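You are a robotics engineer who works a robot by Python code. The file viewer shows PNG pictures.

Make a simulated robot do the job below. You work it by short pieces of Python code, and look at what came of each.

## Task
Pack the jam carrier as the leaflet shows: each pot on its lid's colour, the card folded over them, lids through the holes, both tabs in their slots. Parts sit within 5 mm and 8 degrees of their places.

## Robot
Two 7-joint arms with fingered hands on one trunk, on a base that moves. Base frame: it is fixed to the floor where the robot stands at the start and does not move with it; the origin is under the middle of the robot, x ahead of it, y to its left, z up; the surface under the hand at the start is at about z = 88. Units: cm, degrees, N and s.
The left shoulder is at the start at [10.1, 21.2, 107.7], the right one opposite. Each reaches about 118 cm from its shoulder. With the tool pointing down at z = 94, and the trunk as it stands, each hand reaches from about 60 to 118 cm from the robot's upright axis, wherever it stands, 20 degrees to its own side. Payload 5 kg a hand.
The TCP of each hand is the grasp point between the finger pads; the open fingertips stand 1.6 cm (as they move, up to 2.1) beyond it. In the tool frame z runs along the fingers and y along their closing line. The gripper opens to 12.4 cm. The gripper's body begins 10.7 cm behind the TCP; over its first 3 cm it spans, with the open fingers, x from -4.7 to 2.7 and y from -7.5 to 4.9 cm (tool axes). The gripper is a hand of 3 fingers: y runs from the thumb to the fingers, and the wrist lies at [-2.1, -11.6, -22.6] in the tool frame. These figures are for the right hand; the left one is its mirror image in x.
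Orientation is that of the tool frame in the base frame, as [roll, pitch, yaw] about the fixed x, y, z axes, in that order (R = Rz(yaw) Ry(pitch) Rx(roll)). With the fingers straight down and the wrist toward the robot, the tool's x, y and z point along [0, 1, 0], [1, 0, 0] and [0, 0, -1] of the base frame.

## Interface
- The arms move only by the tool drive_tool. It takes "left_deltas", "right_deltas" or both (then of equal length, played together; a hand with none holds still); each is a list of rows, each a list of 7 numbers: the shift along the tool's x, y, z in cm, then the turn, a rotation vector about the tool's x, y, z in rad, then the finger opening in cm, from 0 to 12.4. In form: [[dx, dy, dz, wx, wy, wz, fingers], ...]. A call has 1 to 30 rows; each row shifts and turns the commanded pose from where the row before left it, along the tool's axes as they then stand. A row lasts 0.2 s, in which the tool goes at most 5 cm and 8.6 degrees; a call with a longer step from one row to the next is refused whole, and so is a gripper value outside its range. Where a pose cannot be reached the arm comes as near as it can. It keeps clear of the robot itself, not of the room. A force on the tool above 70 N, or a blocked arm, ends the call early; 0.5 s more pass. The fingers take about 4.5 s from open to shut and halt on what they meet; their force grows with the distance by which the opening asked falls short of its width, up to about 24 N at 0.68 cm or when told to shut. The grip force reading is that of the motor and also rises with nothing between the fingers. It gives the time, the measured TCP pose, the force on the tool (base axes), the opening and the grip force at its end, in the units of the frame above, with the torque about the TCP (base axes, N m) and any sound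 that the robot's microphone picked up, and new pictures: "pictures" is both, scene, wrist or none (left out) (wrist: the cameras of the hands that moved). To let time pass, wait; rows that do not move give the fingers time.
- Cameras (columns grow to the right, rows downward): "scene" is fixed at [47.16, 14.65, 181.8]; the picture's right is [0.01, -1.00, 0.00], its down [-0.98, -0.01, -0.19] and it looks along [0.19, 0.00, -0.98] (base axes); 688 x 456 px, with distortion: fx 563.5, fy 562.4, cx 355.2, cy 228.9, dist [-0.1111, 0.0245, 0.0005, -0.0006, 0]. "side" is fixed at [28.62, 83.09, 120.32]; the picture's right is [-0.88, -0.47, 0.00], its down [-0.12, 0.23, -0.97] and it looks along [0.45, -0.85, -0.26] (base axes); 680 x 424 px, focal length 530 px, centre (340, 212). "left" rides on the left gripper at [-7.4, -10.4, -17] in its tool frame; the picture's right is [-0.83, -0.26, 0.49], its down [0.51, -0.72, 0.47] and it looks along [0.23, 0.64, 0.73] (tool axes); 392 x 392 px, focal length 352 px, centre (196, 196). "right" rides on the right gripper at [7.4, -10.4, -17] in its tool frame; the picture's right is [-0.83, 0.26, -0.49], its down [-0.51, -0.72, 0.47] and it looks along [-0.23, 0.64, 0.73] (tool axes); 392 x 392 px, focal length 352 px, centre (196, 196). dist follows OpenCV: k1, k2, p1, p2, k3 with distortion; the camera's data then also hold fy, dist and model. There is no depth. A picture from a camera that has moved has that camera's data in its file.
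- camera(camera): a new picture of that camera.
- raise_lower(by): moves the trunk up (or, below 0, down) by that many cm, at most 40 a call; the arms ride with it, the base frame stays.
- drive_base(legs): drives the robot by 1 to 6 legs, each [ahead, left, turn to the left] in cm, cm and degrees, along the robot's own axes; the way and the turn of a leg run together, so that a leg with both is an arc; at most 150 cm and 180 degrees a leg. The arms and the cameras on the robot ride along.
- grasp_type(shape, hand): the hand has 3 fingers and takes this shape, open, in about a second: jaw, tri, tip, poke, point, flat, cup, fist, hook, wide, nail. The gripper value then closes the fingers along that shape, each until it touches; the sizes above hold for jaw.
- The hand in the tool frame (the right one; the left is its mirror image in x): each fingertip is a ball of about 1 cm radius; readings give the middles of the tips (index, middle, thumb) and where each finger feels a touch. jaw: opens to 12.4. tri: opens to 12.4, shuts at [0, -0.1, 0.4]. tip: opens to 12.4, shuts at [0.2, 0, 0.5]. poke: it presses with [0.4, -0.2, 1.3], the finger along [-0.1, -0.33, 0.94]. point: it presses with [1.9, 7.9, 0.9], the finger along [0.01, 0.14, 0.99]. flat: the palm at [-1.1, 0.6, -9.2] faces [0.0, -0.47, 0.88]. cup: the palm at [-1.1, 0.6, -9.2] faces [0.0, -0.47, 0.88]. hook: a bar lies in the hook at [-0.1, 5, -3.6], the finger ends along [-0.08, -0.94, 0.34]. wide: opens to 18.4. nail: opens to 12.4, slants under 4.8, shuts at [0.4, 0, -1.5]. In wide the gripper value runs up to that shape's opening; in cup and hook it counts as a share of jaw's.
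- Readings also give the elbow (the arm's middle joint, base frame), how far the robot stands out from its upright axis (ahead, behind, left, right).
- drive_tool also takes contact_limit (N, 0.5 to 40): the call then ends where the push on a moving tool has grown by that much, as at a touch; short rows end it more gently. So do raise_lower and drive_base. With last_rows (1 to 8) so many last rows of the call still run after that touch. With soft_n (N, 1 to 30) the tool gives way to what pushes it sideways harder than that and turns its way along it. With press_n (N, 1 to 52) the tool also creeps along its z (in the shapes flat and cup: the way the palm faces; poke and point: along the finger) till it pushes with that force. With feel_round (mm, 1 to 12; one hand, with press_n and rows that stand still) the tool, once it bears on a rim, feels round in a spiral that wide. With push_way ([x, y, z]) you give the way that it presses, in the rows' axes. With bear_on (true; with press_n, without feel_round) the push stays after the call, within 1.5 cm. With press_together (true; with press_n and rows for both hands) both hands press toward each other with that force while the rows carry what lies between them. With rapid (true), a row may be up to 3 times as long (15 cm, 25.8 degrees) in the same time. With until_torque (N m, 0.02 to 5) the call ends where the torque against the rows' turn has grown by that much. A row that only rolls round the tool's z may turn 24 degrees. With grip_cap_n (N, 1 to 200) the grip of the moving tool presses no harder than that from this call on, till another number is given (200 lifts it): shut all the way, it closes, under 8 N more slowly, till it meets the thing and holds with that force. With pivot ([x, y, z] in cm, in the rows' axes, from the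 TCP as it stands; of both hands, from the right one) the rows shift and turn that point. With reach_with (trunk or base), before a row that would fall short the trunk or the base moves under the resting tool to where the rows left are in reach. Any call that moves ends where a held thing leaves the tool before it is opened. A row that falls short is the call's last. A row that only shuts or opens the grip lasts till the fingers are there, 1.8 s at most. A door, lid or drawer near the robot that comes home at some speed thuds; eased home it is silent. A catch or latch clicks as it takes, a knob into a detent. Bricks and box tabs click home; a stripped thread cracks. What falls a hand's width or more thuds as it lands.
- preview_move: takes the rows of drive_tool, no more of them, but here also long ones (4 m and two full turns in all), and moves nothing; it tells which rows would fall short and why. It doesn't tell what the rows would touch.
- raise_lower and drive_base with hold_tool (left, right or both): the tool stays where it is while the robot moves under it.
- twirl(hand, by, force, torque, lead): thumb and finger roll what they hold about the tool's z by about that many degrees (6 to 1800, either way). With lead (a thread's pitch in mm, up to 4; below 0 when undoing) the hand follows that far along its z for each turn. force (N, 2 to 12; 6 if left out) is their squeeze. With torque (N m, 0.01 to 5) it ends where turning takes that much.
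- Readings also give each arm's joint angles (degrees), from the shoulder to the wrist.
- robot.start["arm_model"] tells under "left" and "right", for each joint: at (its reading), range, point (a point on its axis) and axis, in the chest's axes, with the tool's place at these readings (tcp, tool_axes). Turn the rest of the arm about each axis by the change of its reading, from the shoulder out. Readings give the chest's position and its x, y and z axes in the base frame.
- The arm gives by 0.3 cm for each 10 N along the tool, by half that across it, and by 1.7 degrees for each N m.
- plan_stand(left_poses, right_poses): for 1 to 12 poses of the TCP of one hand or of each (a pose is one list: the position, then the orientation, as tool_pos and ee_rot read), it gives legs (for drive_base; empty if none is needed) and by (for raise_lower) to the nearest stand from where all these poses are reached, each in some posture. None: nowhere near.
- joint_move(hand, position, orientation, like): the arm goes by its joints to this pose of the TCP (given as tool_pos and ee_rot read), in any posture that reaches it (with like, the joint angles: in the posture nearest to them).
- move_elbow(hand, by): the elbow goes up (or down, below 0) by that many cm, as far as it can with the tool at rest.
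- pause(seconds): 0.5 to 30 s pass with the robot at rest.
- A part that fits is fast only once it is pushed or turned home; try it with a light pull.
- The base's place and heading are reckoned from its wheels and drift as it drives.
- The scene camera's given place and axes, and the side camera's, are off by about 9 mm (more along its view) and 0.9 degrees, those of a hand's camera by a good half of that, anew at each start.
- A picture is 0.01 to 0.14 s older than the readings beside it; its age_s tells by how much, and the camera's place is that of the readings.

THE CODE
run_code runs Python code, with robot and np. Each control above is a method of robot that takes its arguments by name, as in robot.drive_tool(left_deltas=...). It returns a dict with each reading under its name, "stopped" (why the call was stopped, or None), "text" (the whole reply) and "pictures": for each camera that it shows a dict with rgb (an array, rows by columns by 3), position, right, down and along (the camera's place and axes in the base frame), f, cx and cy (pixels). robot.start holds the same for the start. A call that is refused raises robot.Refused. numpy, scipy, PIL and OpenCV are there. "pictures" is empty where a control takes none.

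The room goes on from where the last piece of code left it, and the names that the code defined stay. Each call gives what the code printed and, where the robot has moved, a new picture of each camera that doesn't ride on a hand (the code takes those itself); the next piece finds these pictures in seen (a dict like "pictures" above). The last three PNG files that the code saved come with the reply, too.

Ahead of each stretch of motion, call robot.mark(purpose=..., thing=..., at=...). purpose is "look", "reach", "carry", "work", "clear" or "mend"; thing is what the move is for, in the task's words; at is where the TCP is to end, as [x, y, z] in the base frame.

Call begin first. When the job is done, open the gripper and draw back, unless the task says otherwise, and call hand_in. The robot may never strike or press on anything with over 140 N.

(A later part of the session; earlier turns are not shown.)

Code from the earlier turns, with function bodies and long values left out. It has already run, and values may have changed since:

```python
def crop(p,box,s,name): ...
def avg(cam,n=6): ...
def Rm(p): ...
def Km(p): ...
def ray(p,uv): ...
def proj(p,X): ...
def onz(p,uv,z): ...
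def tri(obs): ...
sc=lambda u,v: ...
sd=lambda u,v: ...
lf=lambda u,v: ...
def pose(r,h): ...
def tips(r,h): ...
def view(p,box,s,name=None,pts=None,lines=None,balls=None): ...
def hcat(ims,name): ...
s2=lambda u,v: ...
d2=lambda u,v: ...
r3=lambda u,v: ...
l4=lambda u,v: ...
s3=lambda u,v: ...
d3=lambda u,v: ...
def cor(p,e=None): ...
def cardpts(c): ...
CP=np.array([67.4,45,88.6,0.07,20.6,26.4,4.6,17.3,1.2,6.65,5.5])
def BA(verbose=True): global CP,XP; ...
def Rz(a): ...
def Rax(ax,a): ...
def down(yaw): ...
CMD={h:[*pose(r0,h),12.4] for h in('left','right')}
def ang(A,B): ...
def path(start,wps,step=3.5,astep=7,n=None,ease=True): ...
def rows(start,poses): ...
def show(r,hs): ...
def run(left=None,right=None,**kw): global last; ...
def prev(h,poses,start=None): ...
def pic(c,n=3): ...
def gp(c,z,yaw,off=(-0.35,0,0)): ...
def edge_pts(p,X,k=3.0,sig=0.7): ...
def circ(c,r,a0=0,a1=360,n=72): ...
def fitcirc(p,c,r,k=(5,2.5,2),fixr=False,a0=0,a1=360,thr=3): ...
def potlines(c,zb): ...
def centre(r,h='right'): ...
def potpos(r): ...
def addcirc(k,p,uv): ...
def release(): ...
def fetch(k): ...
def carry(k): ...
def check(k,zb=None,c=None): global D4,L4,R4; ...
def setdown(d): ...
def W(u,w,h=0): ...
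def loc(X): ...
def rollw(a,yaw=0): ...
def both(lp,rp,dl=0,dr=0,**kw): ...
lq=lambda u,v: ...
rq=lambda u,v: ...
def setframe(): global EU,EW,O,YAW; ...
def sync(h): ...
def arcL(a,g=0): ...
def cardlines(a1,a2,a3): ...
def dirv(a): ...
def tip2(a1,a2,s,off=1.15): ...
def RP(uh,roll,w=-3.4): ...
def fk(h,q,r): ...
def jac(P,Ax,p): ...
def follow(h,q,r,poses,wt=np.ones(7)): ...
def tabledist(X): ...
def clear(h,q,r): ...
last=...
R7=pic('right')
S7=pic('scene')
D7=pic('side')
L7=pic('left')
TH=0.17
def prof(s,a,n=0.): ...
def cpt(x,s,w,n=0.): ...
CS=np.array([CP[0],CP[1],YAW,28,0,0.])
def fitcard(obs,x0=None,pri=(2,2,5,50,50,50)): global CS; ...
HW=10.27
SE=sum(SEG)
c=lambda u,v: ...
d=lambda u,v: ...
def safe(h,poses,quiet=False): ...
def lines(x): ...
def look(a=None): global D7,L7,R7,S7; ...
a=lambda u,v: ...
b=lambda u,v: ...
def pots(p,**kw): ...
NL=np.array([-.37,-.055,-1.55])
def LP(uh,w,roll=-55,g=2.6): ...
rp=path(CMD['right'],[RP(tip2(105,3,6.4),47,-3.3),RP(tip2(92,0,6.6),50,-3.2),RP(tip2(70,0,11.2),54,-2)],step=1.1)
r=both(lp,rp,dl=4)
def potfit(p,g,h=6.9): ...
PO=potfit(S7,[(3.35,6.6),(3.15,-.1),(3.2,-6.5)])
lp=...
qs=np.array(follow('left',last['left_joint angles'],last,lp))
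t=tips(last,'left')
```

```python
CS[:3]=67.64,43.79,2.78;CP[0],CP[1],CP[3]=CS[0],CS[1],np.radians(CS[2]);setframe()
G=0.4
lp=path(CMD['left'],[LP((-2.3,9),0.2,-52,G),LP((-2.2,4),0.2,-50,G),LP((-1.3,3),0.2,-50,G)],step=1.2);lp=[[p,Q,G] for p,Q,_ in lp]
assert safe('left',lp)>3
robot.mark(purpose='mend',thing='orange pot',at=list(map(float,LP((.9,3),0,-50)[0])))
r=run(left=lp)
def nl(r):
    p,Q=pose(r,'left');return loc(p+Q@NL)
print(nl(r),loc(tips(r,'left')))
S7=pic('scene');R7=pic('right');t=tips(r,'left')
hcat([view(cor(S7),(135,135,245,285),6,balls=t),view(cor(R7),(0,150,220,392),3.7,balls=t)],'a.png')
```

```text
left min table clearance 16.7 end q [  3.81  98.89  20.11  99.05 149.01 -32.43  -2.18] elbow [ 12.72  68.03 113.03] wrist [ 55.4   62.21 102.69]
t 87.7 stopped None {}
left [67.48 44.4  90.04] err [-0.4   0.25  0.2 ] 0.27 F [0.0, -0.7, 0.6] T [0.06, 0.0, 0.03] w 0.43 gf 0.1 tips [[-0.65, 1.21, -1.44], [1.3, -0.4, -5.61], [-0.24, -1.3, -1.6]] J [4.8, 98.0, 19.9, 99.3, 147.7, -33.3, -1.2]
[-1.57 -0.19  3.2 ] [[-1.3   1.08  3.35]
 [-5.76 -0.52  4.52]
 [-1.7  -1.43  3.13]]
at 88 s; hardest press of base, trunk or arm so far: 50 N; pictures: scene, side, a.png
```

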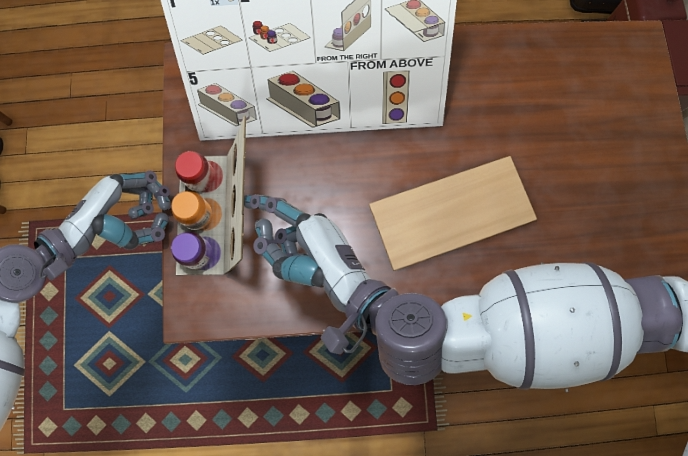

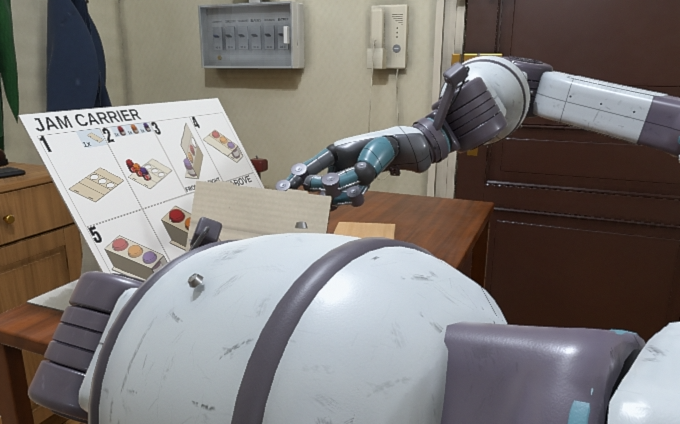

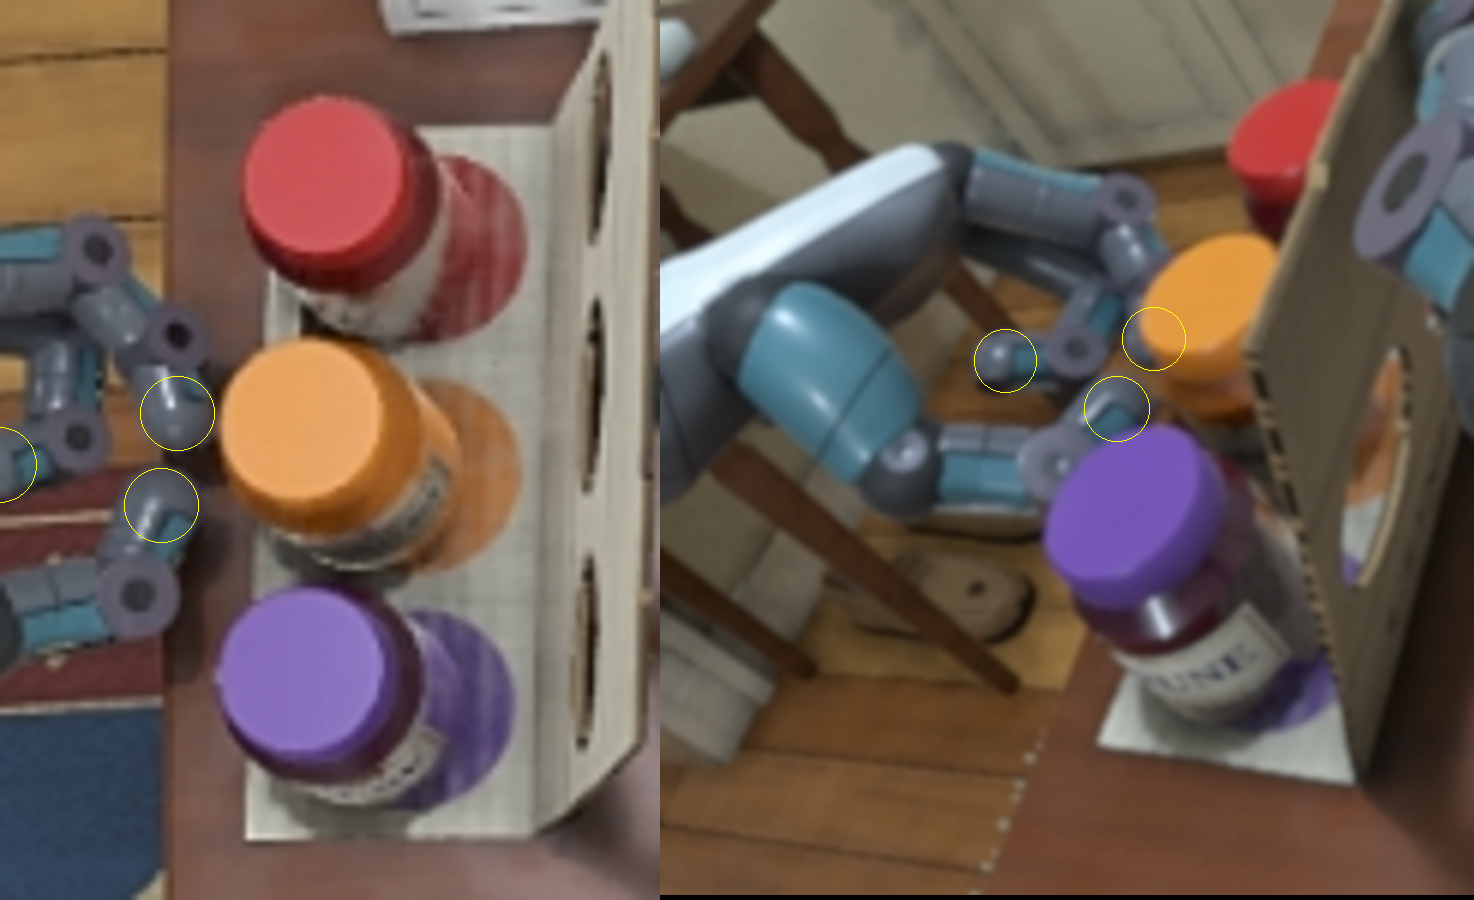

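```python
NL=np.array([-.445,-.045,-1.52]);EL=np.array([-.4,.25,.2])
def LP(uh,w,roll=-50,g=G,yaw=8):
    Q=Rz(yaw)@rollw(roll);return [W(uh[0],w,uh[1])-Q@NL-EL,Q,g]
lp=path(CMD['left'],[LP((-.8,3.1),0)],n=3)+[LP((u,3.1),0) for u in(-.5,-.2,.1,.35,.55)]
r=run(left=lp);print(nl(r),loc(tips(r,'left')))
S7=pic('scene');PO=potfit(S7,[PO[0],(4.2,0),PO[2]])
view(cor(S7),(135,135,245,285),6,'a.png',balls=tips(r,'left'),lines=[circ(W(*q,6.9),2.17) for q in PO])
```

```text
t 89.7 stopped None {'left_touch': [None, None, [-0.96, -0.67, -0.61]]}
left [67.89 42.33 90.05] err [-0.39  0.19  0.35] 0.24 F [-0.2, -0.3, 0.2] T [0.02, -0.02, 0.0] w 0.43 gf 0.0 tips [[-0.65, 1.21, -1.44], [1.3, -0.4, -5.61], [-0.19, -1.34, -1.66]] J [15.7, 98.2, 8.6, 106.3, 133.0, -22.6, 17.8]
[0.61 0.01 3.25] [[ 0.62  1.28  3.36]
 [-3.55 -0.95  4.55]
 [ 0.53 -1.31  3.15]]
[3.48 6.61] 2.14 0.025
[4.25 0.09] 2.14 0.015
[ 3.4  -6.72] 2.13 0.017
at 90 s; hardest press of base, trunk or arm so far: 50 N; pictures: scene, side, a.png
```

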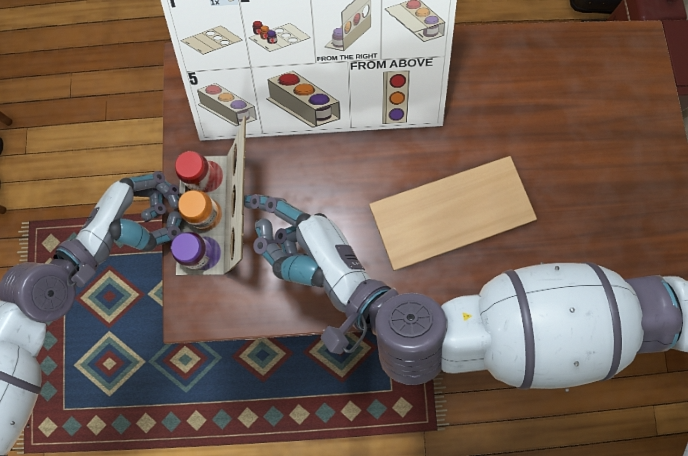

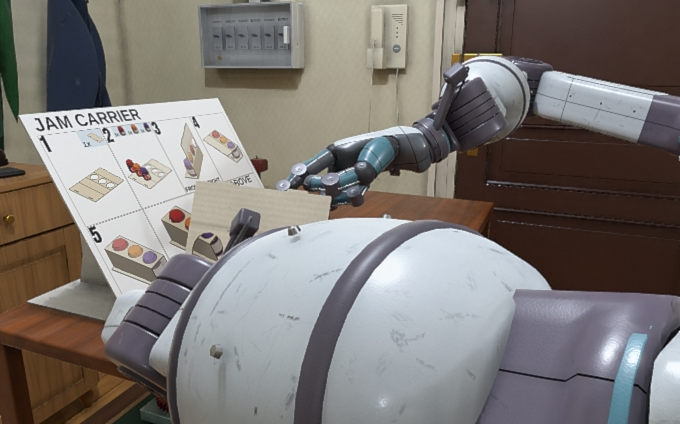

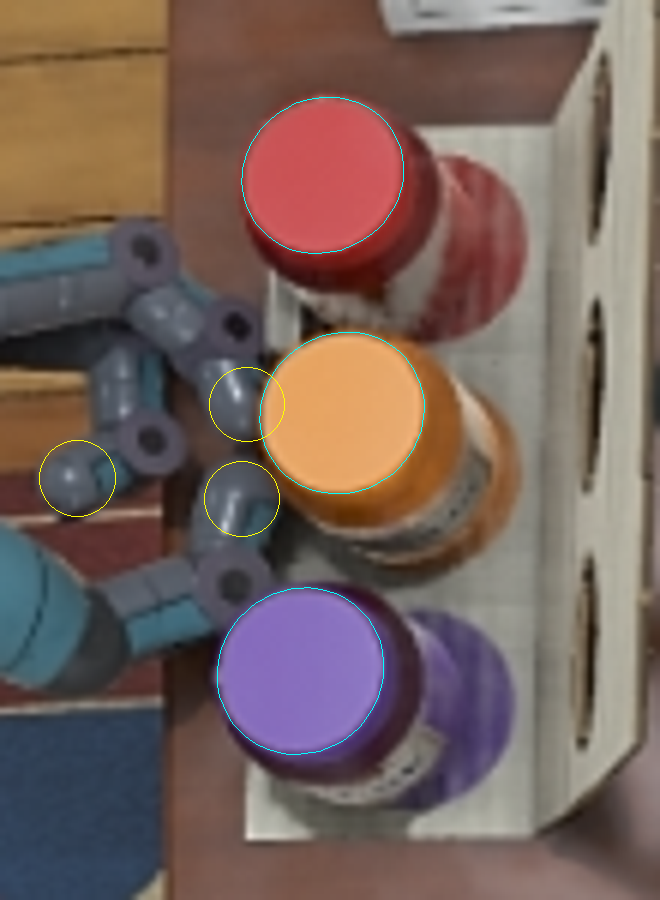

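```python
r=run(left=[LP((.7,3.1),.12,yaw=6),LP((.87,3.1),.18,yaw=4),LP((1.0,3.1),.15,yaw=4)]);print(nl(r))
def pushpot(w0,w,u1,thing):
    robot.mark(purpose='mend',thing=thing,at=list(map(float,LP((u1,3.1),w,yaw=4)[0])))
    lp=path(CMD['left'],[LP((-1.3,3.1),w0+.1*(w-w0),yaw=4),LP((-1.7,3.1),(w0+w)/2,yaw=4),LP((-1.5,3.1),w-.1*(w-w0),yaw=4),LP((-.8,3.1),w,yaw=4)],step=1.4)+[LP((u,3.1),w,yaw=4) for u in(-.5,-.15,.2,.5,.75,u1)]
    assert safe('left',lp)>3
    r=run(left=lp);print(nl(r));return r
r=pushpot(0,6.67,.92,'red pot')
S7=pic('scene');PO=potfit(S7,[(4.6,6.6),(4.65,0.1),PO[2]])
view(cor(S7),(135,135,245,285),6,'a.png',balls=tips(r,'left'),lines=[circ(W(*q,6.9),2.17) for q in PO]+lines(CS)[:4])
```

```text
t 90.6 stopped None {'left_touch': [[-1.08, 0.66, -0.47], None, None]}
left [68.03 41.93 90.03] err [-0.36  0.25  0.33] 0.27 F [0.3, 0.5, 0.7] T [0.01, 0.01, 0.02] w 0.46 gf 0.2 tips [[-0.65, 1.21, -1.44], [1.3, -0.4, -5.61], [-0.31, -1.42, -1.65]] J [7.2, 98.6, 17.1, 104.1, 139.8, -26.0, 9.4]
[1.01 0.19 3.23]
left min table clearance 14.1 end q [-12.15 108.05  31.38  93.93 158.56 -25.16  -4.87] elbow [ 19.65  65.94 116.4 ] wrist [ 61.19  59.22 102.56]
t 93.8 stopped None {'left_touch': [None, None, [-1.17, -0.68, -0.56]]}
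left [74.6  42.3  89.95] err [-0.3   0.22  0.25] 0.27 F [1.1, -0.3, -0.2] T [-0.02, -0.01, 0.0] w 0.43 gf 0.0 tips [[-0.65, 1.21, -1.44], [1.3, -0.4, -5.61], [-0.33, -1.28, -1.61]] J [-18.8, 104.4, 42.2, 94.5, 146.2, -27.3, 4.7]
[0.96 6.77 3.15]
[4.66 6.67] 2.14 0.015
[4.7  0.13] 2.15 0.016
[ 3.41 -6.7 ] 2.14 0.023
at 94 s; hardest press of base, trunk or arm so far: 50 N; pictures: scene, side, a.png
```

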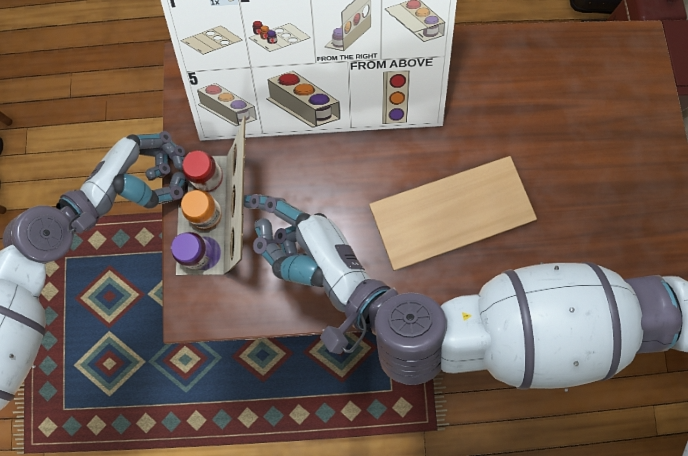

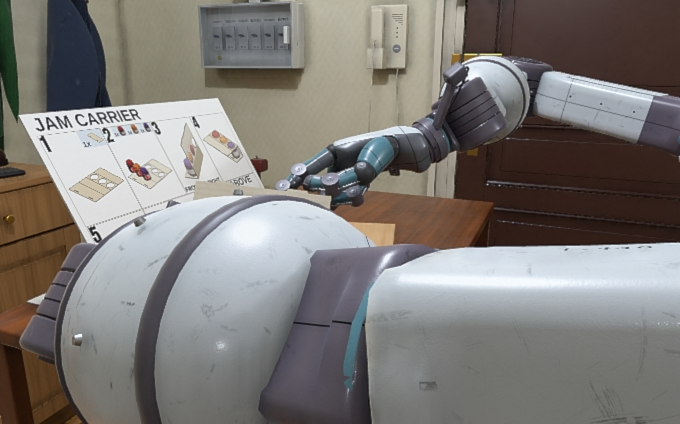

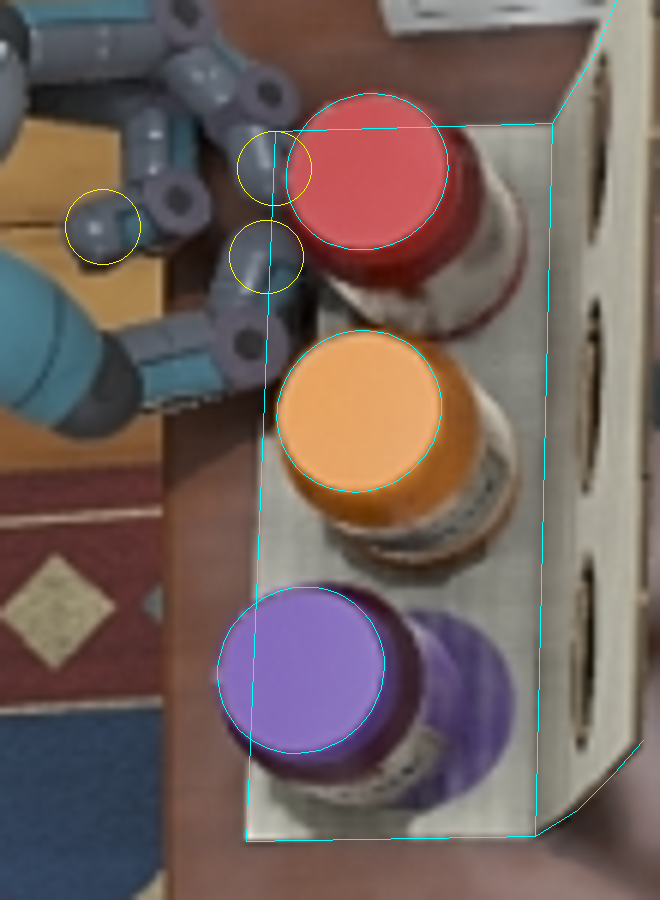

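```python
r=pushpot(6.67,-6.62,1.03,'purple pot')
S7=pic('scene');PO=potfit(S7,[PO[0],PO[1],(4.7,-6.62)])
view(cor(S7),(135,135,245,285),6,'a.png',balls=tips(r,'left'),lines=[circ(W(*q,6.9),2.17) for q in PO]+lines(CS)[:4])
```

```text
left min table clearance 14.4 end q [ -8.4   83.2   42.44 112.72 115.32 -35.86  26.53] elbow [  4.87  68.87 103.46] wrist [ 47.92  58.47 102.55]
t 97.8 stopped None {'left_touch': [[-1.08, 0.55, -0.45], None, [-0.99, -0.78, -0.54]]}
left [61.3  41.57 90.01] err [-0.33  0.25  0.31] 0.27 F [-0.9, 0.5, 1.1] T [0.0, 0.01, 0.02] w 0.46 gf 0.1 tips [[-0.65, 1.21, -1.44], [1.3, -0.4, -5.61], [-0.33, -1.28, -1.61]] J [-7.1, 82.3, 42.1, 113.0, 114.2, -36.9, 27.4]
[ 1.04 -6.55  3.21]
[4.65 6.68] 2.15 0.019
[4.68 0.13] 2.16 0.019
[ 4.71 -6.71] 2.13 0.016
at 98 s; hardest press of base, trunk or arm so far: 50 N; pictures: scene, side, a.png
```

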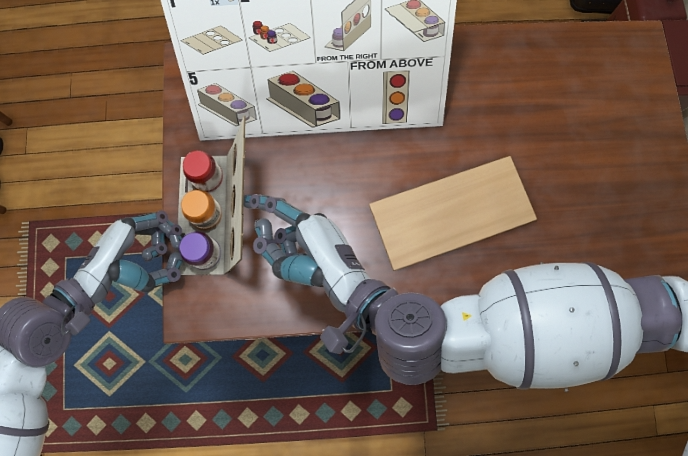

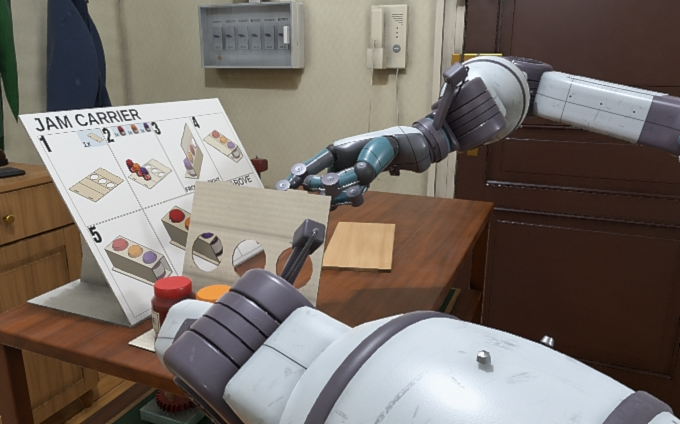

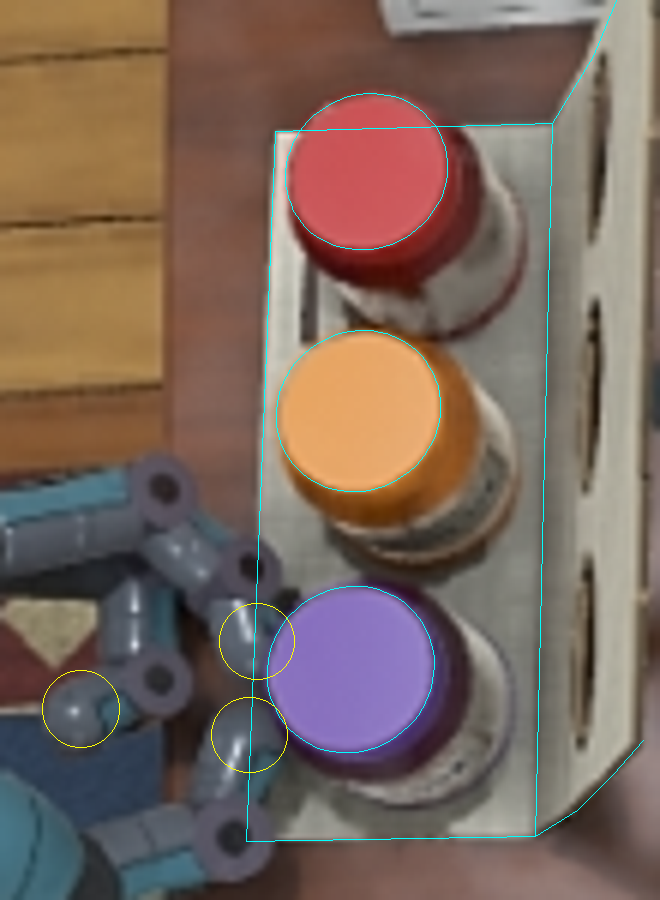

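```python
def tip3(a1,a2,a3,d,off=1.1):
    return prof(20.9+d,(a1,a2,a3),off+TH/2)
rp=path(CMD['right'],[RP(tip3(a1,a2,a3,4.4),ro,w) for a1,a2,a3,ro,w in((78,4,1,52,-2.3),(88,5,2,50,-2.6),(96,7,2,48,-3),(96,20,3,45,-3),(95,35,3,42,-3))],step=.9)
assert safe('right',rp)>3
robot.mark(purpose='work',thing='card',at=list(map(float,RP(tip3(92,88,4,4.4),25,-3)[0])))
r=run(right=rp+[rp[-1]]*3);show(r,['left']);print(r.get('right_mean force'),r.get('left_mean force'),loc(tips(r,'right')))
look((95,35,3))
```

```text
right min table clearance 19.8 end q [145.     2.64 -94.5  104.93  55.16 -58.   131.34] elbow [ 50.68 -20.01 122.46] wrist [ 46.27  23.78 117.36]
t 102.5 stopped None {'left_touch': [[-1.15, 0.56, -0.38], None, None], 'right_touch': [[1.99, 7.8, 0.82], None, None]}
right [ 57.01  41.06 102.25] err [-0.02  0.07  0.23] 0.1 F [-0.3, -1.3, 0.4] T [0.05, -0.06, -0.12] w 11.92 gf 0.0 tips [[1.95, 7.72, 0.0], [-1.44, -0.94, -7.02], [2.31, 3.68, -3.22]] J [145.1, 2.6, -94.4, 104.7, 55.4, -58.1, 131.1]
t 102.5 stopped None {'left_touch': [[-1.15, 0.56, -0.38], None, None], 'right_touch': [[1.99, 7.8, 0.82], None, None]}
left [61.34 41.61 90.03] err [-0.29  0.29  0.33] 0.23 F [0.9, 2.4, -0.4] T [-0.06, -0.01, 0.04] w 0.46 gf 0.0 tips [[-0.65, 1.21, -1.44], [1.35, -0.4, -5.7], [-0.41, -1.37, -1.7]] J [-7.1, 82.3, 42.1, 112.9, 114.3, -36.9, 27.4]
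[-0.22, -1.55, 0.95] [0.43, 2.78, -0.11] [[  0.76  -3.03  15.44]
 [  7.97 -11.69  18.4 ]
 [  2.64  -7.07  18.07]]
at 102 s; hardest press of base, trunk or arm so far: 50 N; pictures: scene, side, a.png, b.png
```

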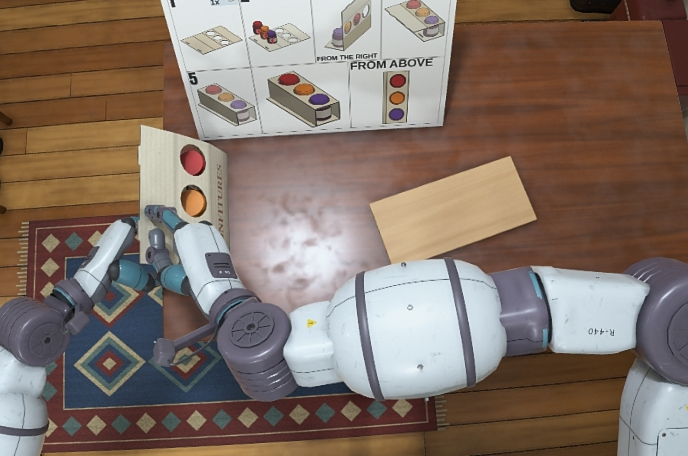

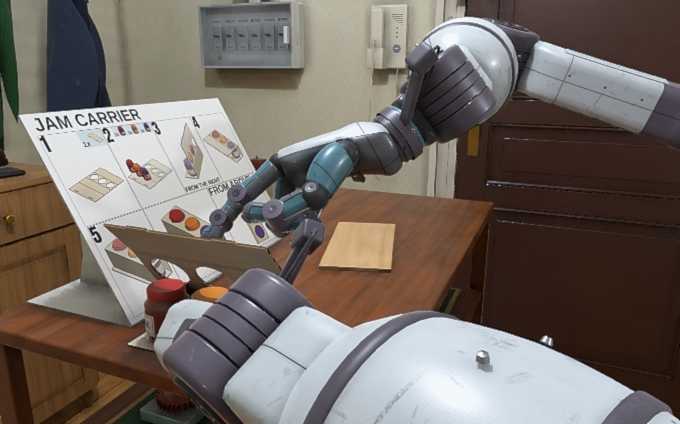

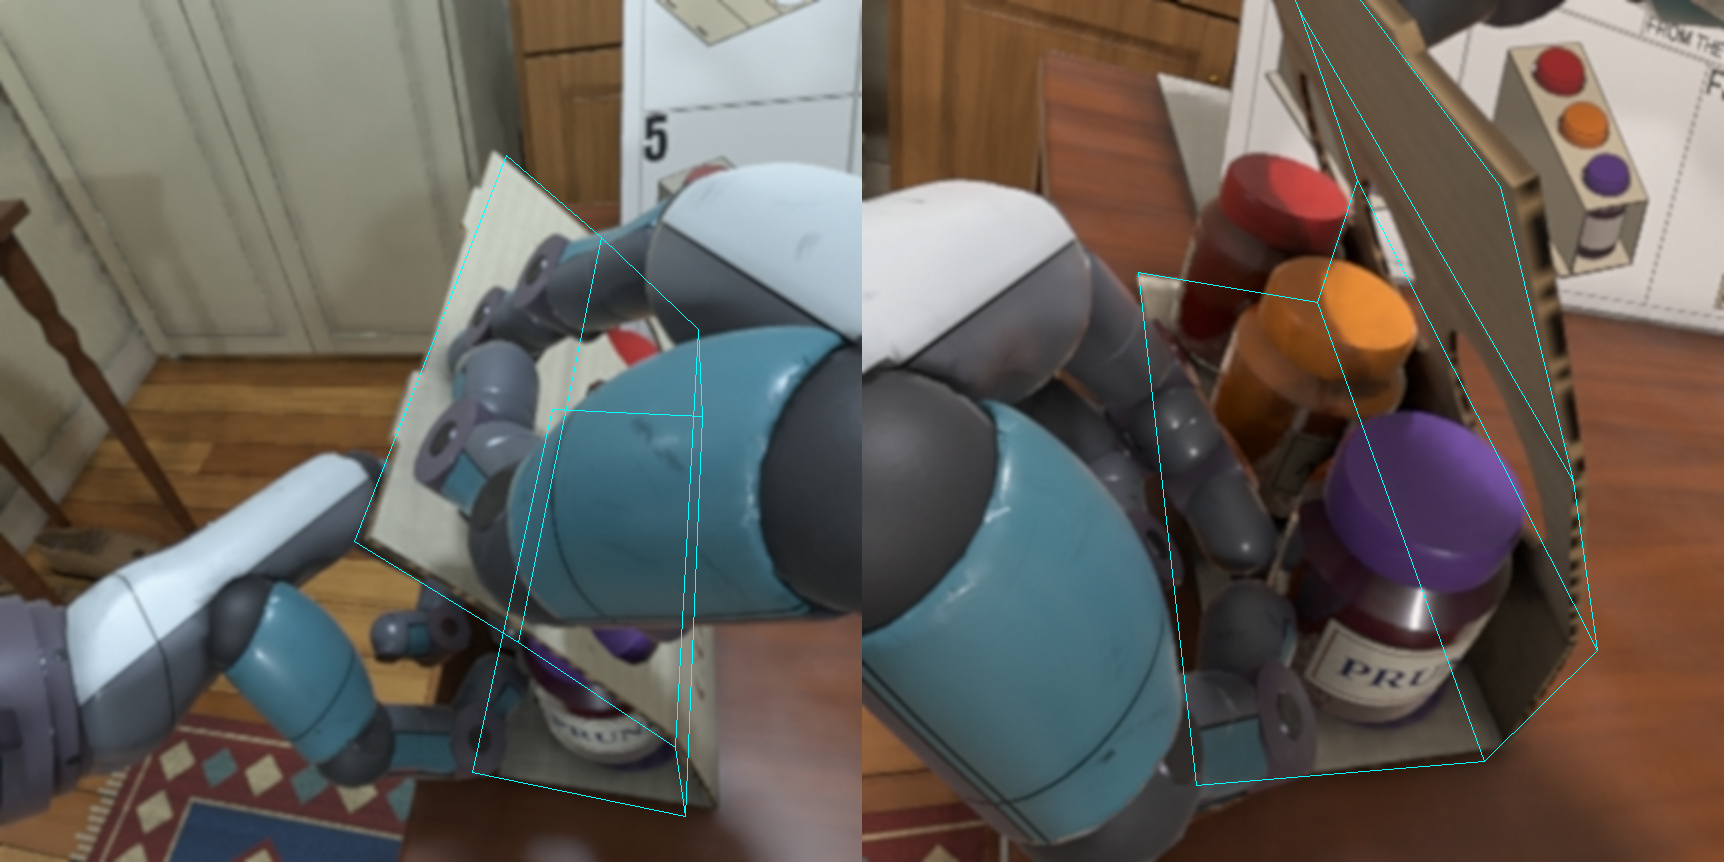

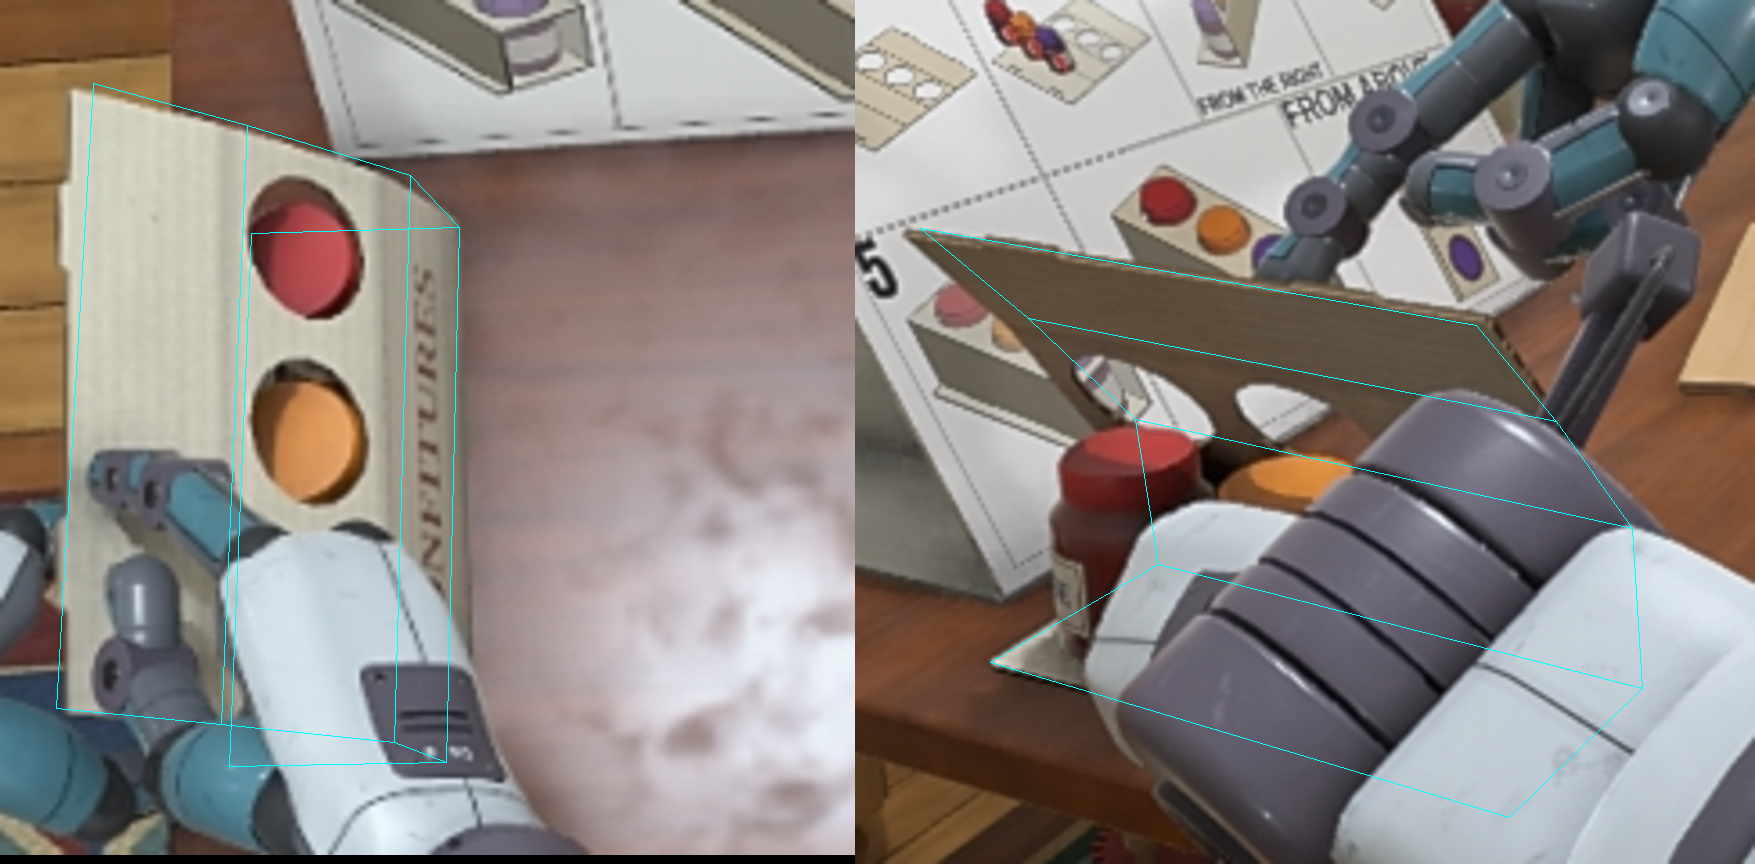

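```python
fitcard([(S7,a(72,88),(SE,HW,TH)),(S7,a(70,712),(SE,-HW,TH)),(S7,a(459,223),(8.06,HW,TH)),(S7,a(306,247),(17.45,6.62,TH)),(S7,a(309,431),(17.45,0,TH)),
(D7,b(989,662),(0,HW)),(D7,b(905,232),(SE,HW,TH/2)),(D7,b(1492,319),(SE,-HW,TH/2)),
(R7,c(369,536),(SE,-HW,TH)),(R7,c(494,151),(SE,HW,TH)),(R7,c(714,806),(8.06,-HW,TH/2)),(L7,d(1533,178),(SE,-HW,TH/2)),(L7,d(1503,745),(8.06,-HW,TH/2)),(L7,d(1571,640),(14.04,-HW,TH/2))],x0=np.r_[CS[:2],5,100,22,6])
for q in((1285,188),(1342,303),(1427,479)):
    c0=onz(cor(L7),d(*q),CP[2]+6.9)[0];c_,rr,e=fitcirc(L7,c0,2.17,k=(4,2));print(loc(c0),loc(c_),rr,e)
look(CS[3:])
view(cor(L7),(150,50,392,360),4,'c.png')
```

```text
card [ 67.73  43.37   5.45 107.14  13.7   15.53] res [ 0.28 -1.4  -0.82 -1.09 -0.07 -1.11  0.8  -1.05  0.49 -0.99 -0.41 -0.46 -0.53 -0.79 -2.65 -0.65 -1.55  0.61 -0.49  0.41 -0.94  1.14  0.41  0.25  0.99 -0.87
  0.05  0.48]
[3.06 5.92 6.9 ] [3.37 6.21 6.9 ] 2.0400261860885824 0.00909727418190287
[ 3.22 -0.26  6.9 ] [ 3.34 -0.24  6.9 ] 2.2177908630208316 0.031900357930618295
[ 3.31 -6.74  6.9 ] [ 3.48 -6.63  6.9 ] 2.205922490037765 0.046436519177052826
at 102 s; hardest press of base, trunk or arm so far: 50 N; pictures: a.png, b.png, c.png
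```

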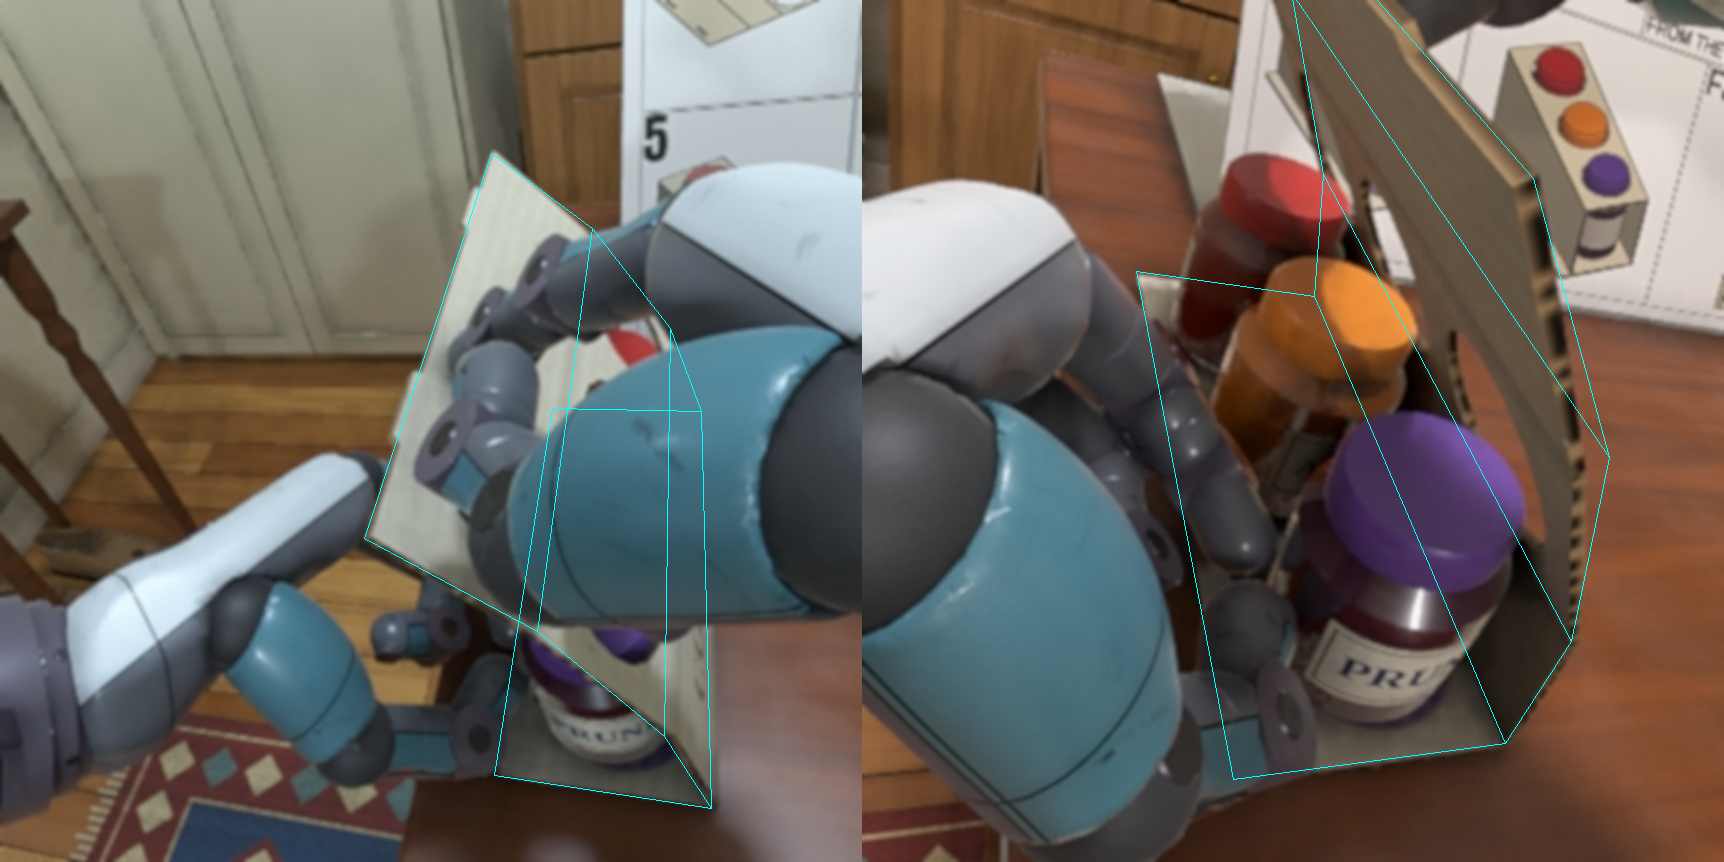

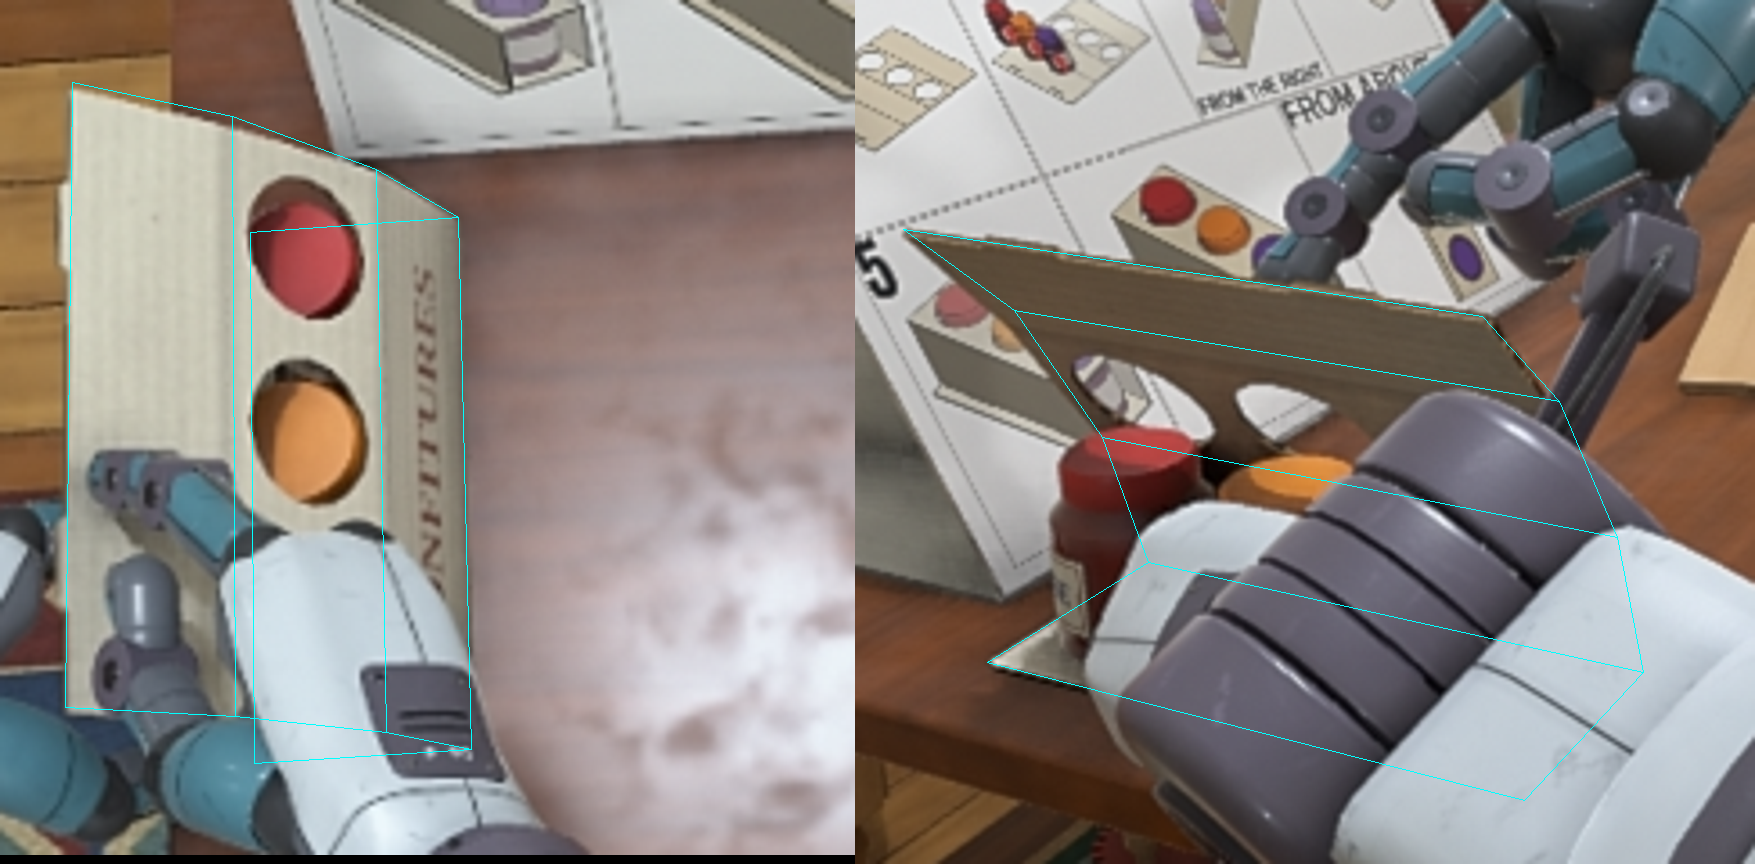

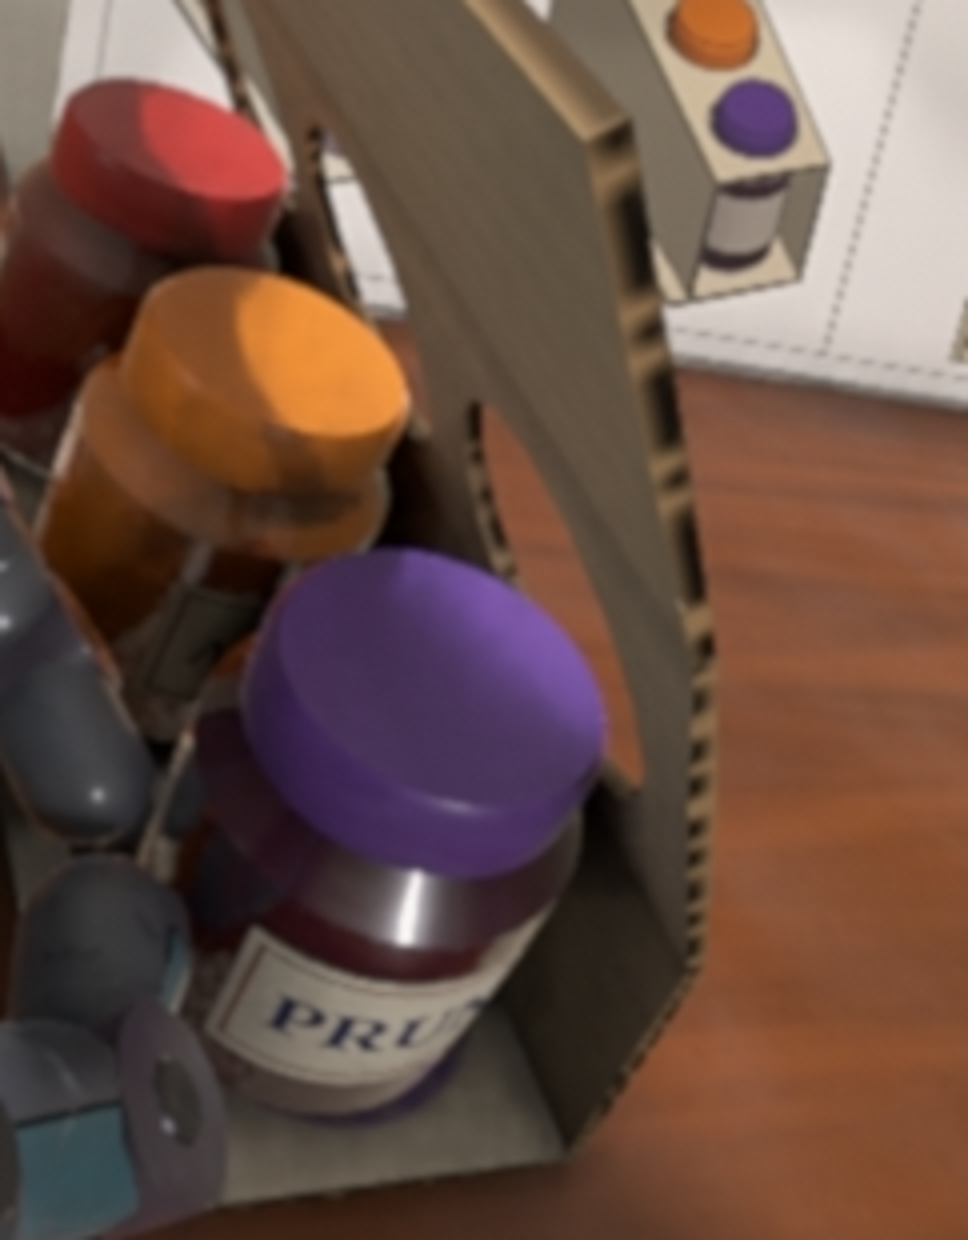

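```python
robot.mark(purpose='mend',thing='card',at=list(map(float,RP(tip3(58,2,0,4.4),35,0)[0])))
print(loc(tips(last,'right')),tip3(105,22,5,4.4))
rp=path(CMD['right'],[RP(tip3(a1,a2,a3,4.5),ro,w) for a1,a2,a3,ro,w in((100,17,4,42,-3),(95,6,2,42,-3))],step=.6)
rp+=path(rp[-1],[RP(tip3(a1,a2,a3,4.5),ro,w) for a1,a2,a3,ro,w in((80,4,1,44,-2.5),(68,3,1,47,-2),(58,2,0,50,-1.5))],step=1.3)
print(len(rp));assert safe('right',rp)>3
r=run(right=rp);show(r,['left']);print(loc(tips(r,'right')))
look((60,2,0))
```

```text
[[  0.19  -3.11  15.44]
 [  6.99 -12.1   18.4 ]
 [  1.88  -7.23  18.07]] [ 0.26 15.18]
24
right min table clearance 19.6 end q [138.95  27.47 -94.66 119.91  49.55 -46.35 126.79] elbow [ 48.17 -40.26 116.72] wrist [ 50.58   3.89 113.89]
t 107.6 stopped None {}
right [ 60.38  23.52 101.05] err [ 0.03 -0.02  0.03] 0.19 F [0.3, -0.5, 0.1] T [0.0, 0.0, 0.01] w 0.0 gf 0.0 tips [[1.93, 7.79, 0.01], [-1.44, -0.94, -7.02], [2.31, 3.68, -3.22]] J [139.5, 27.4, -95.1, 119.9, 49.3, -46.1, 127.3]
t 107.6 stopped None {}
left [61.34 41.53 90.03] err [-0.29  0.21  0.33] 0.32 F [0.0, 0.4, -0.3] T [0.0, 0.03, 0.0] w 0.41 gf 0.0 tips [[-0.65, 1.21, -1.44], [1.35, -0.4, -5.7], [-0.41, -1.37, -1.7]] J [-8.5, 82.5, 43.3, 113.0, 114.5, -36.7, 27.3]
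[[ 17.81  -1.42  14.43]
 [ 25.36 -10.15  16.34]
 [ 20.04  -5.53  16.79]]
at 108 s; hardest press of base, trunk or arm so far: 50 N; pictures: scene, side, a.png, b.png
```

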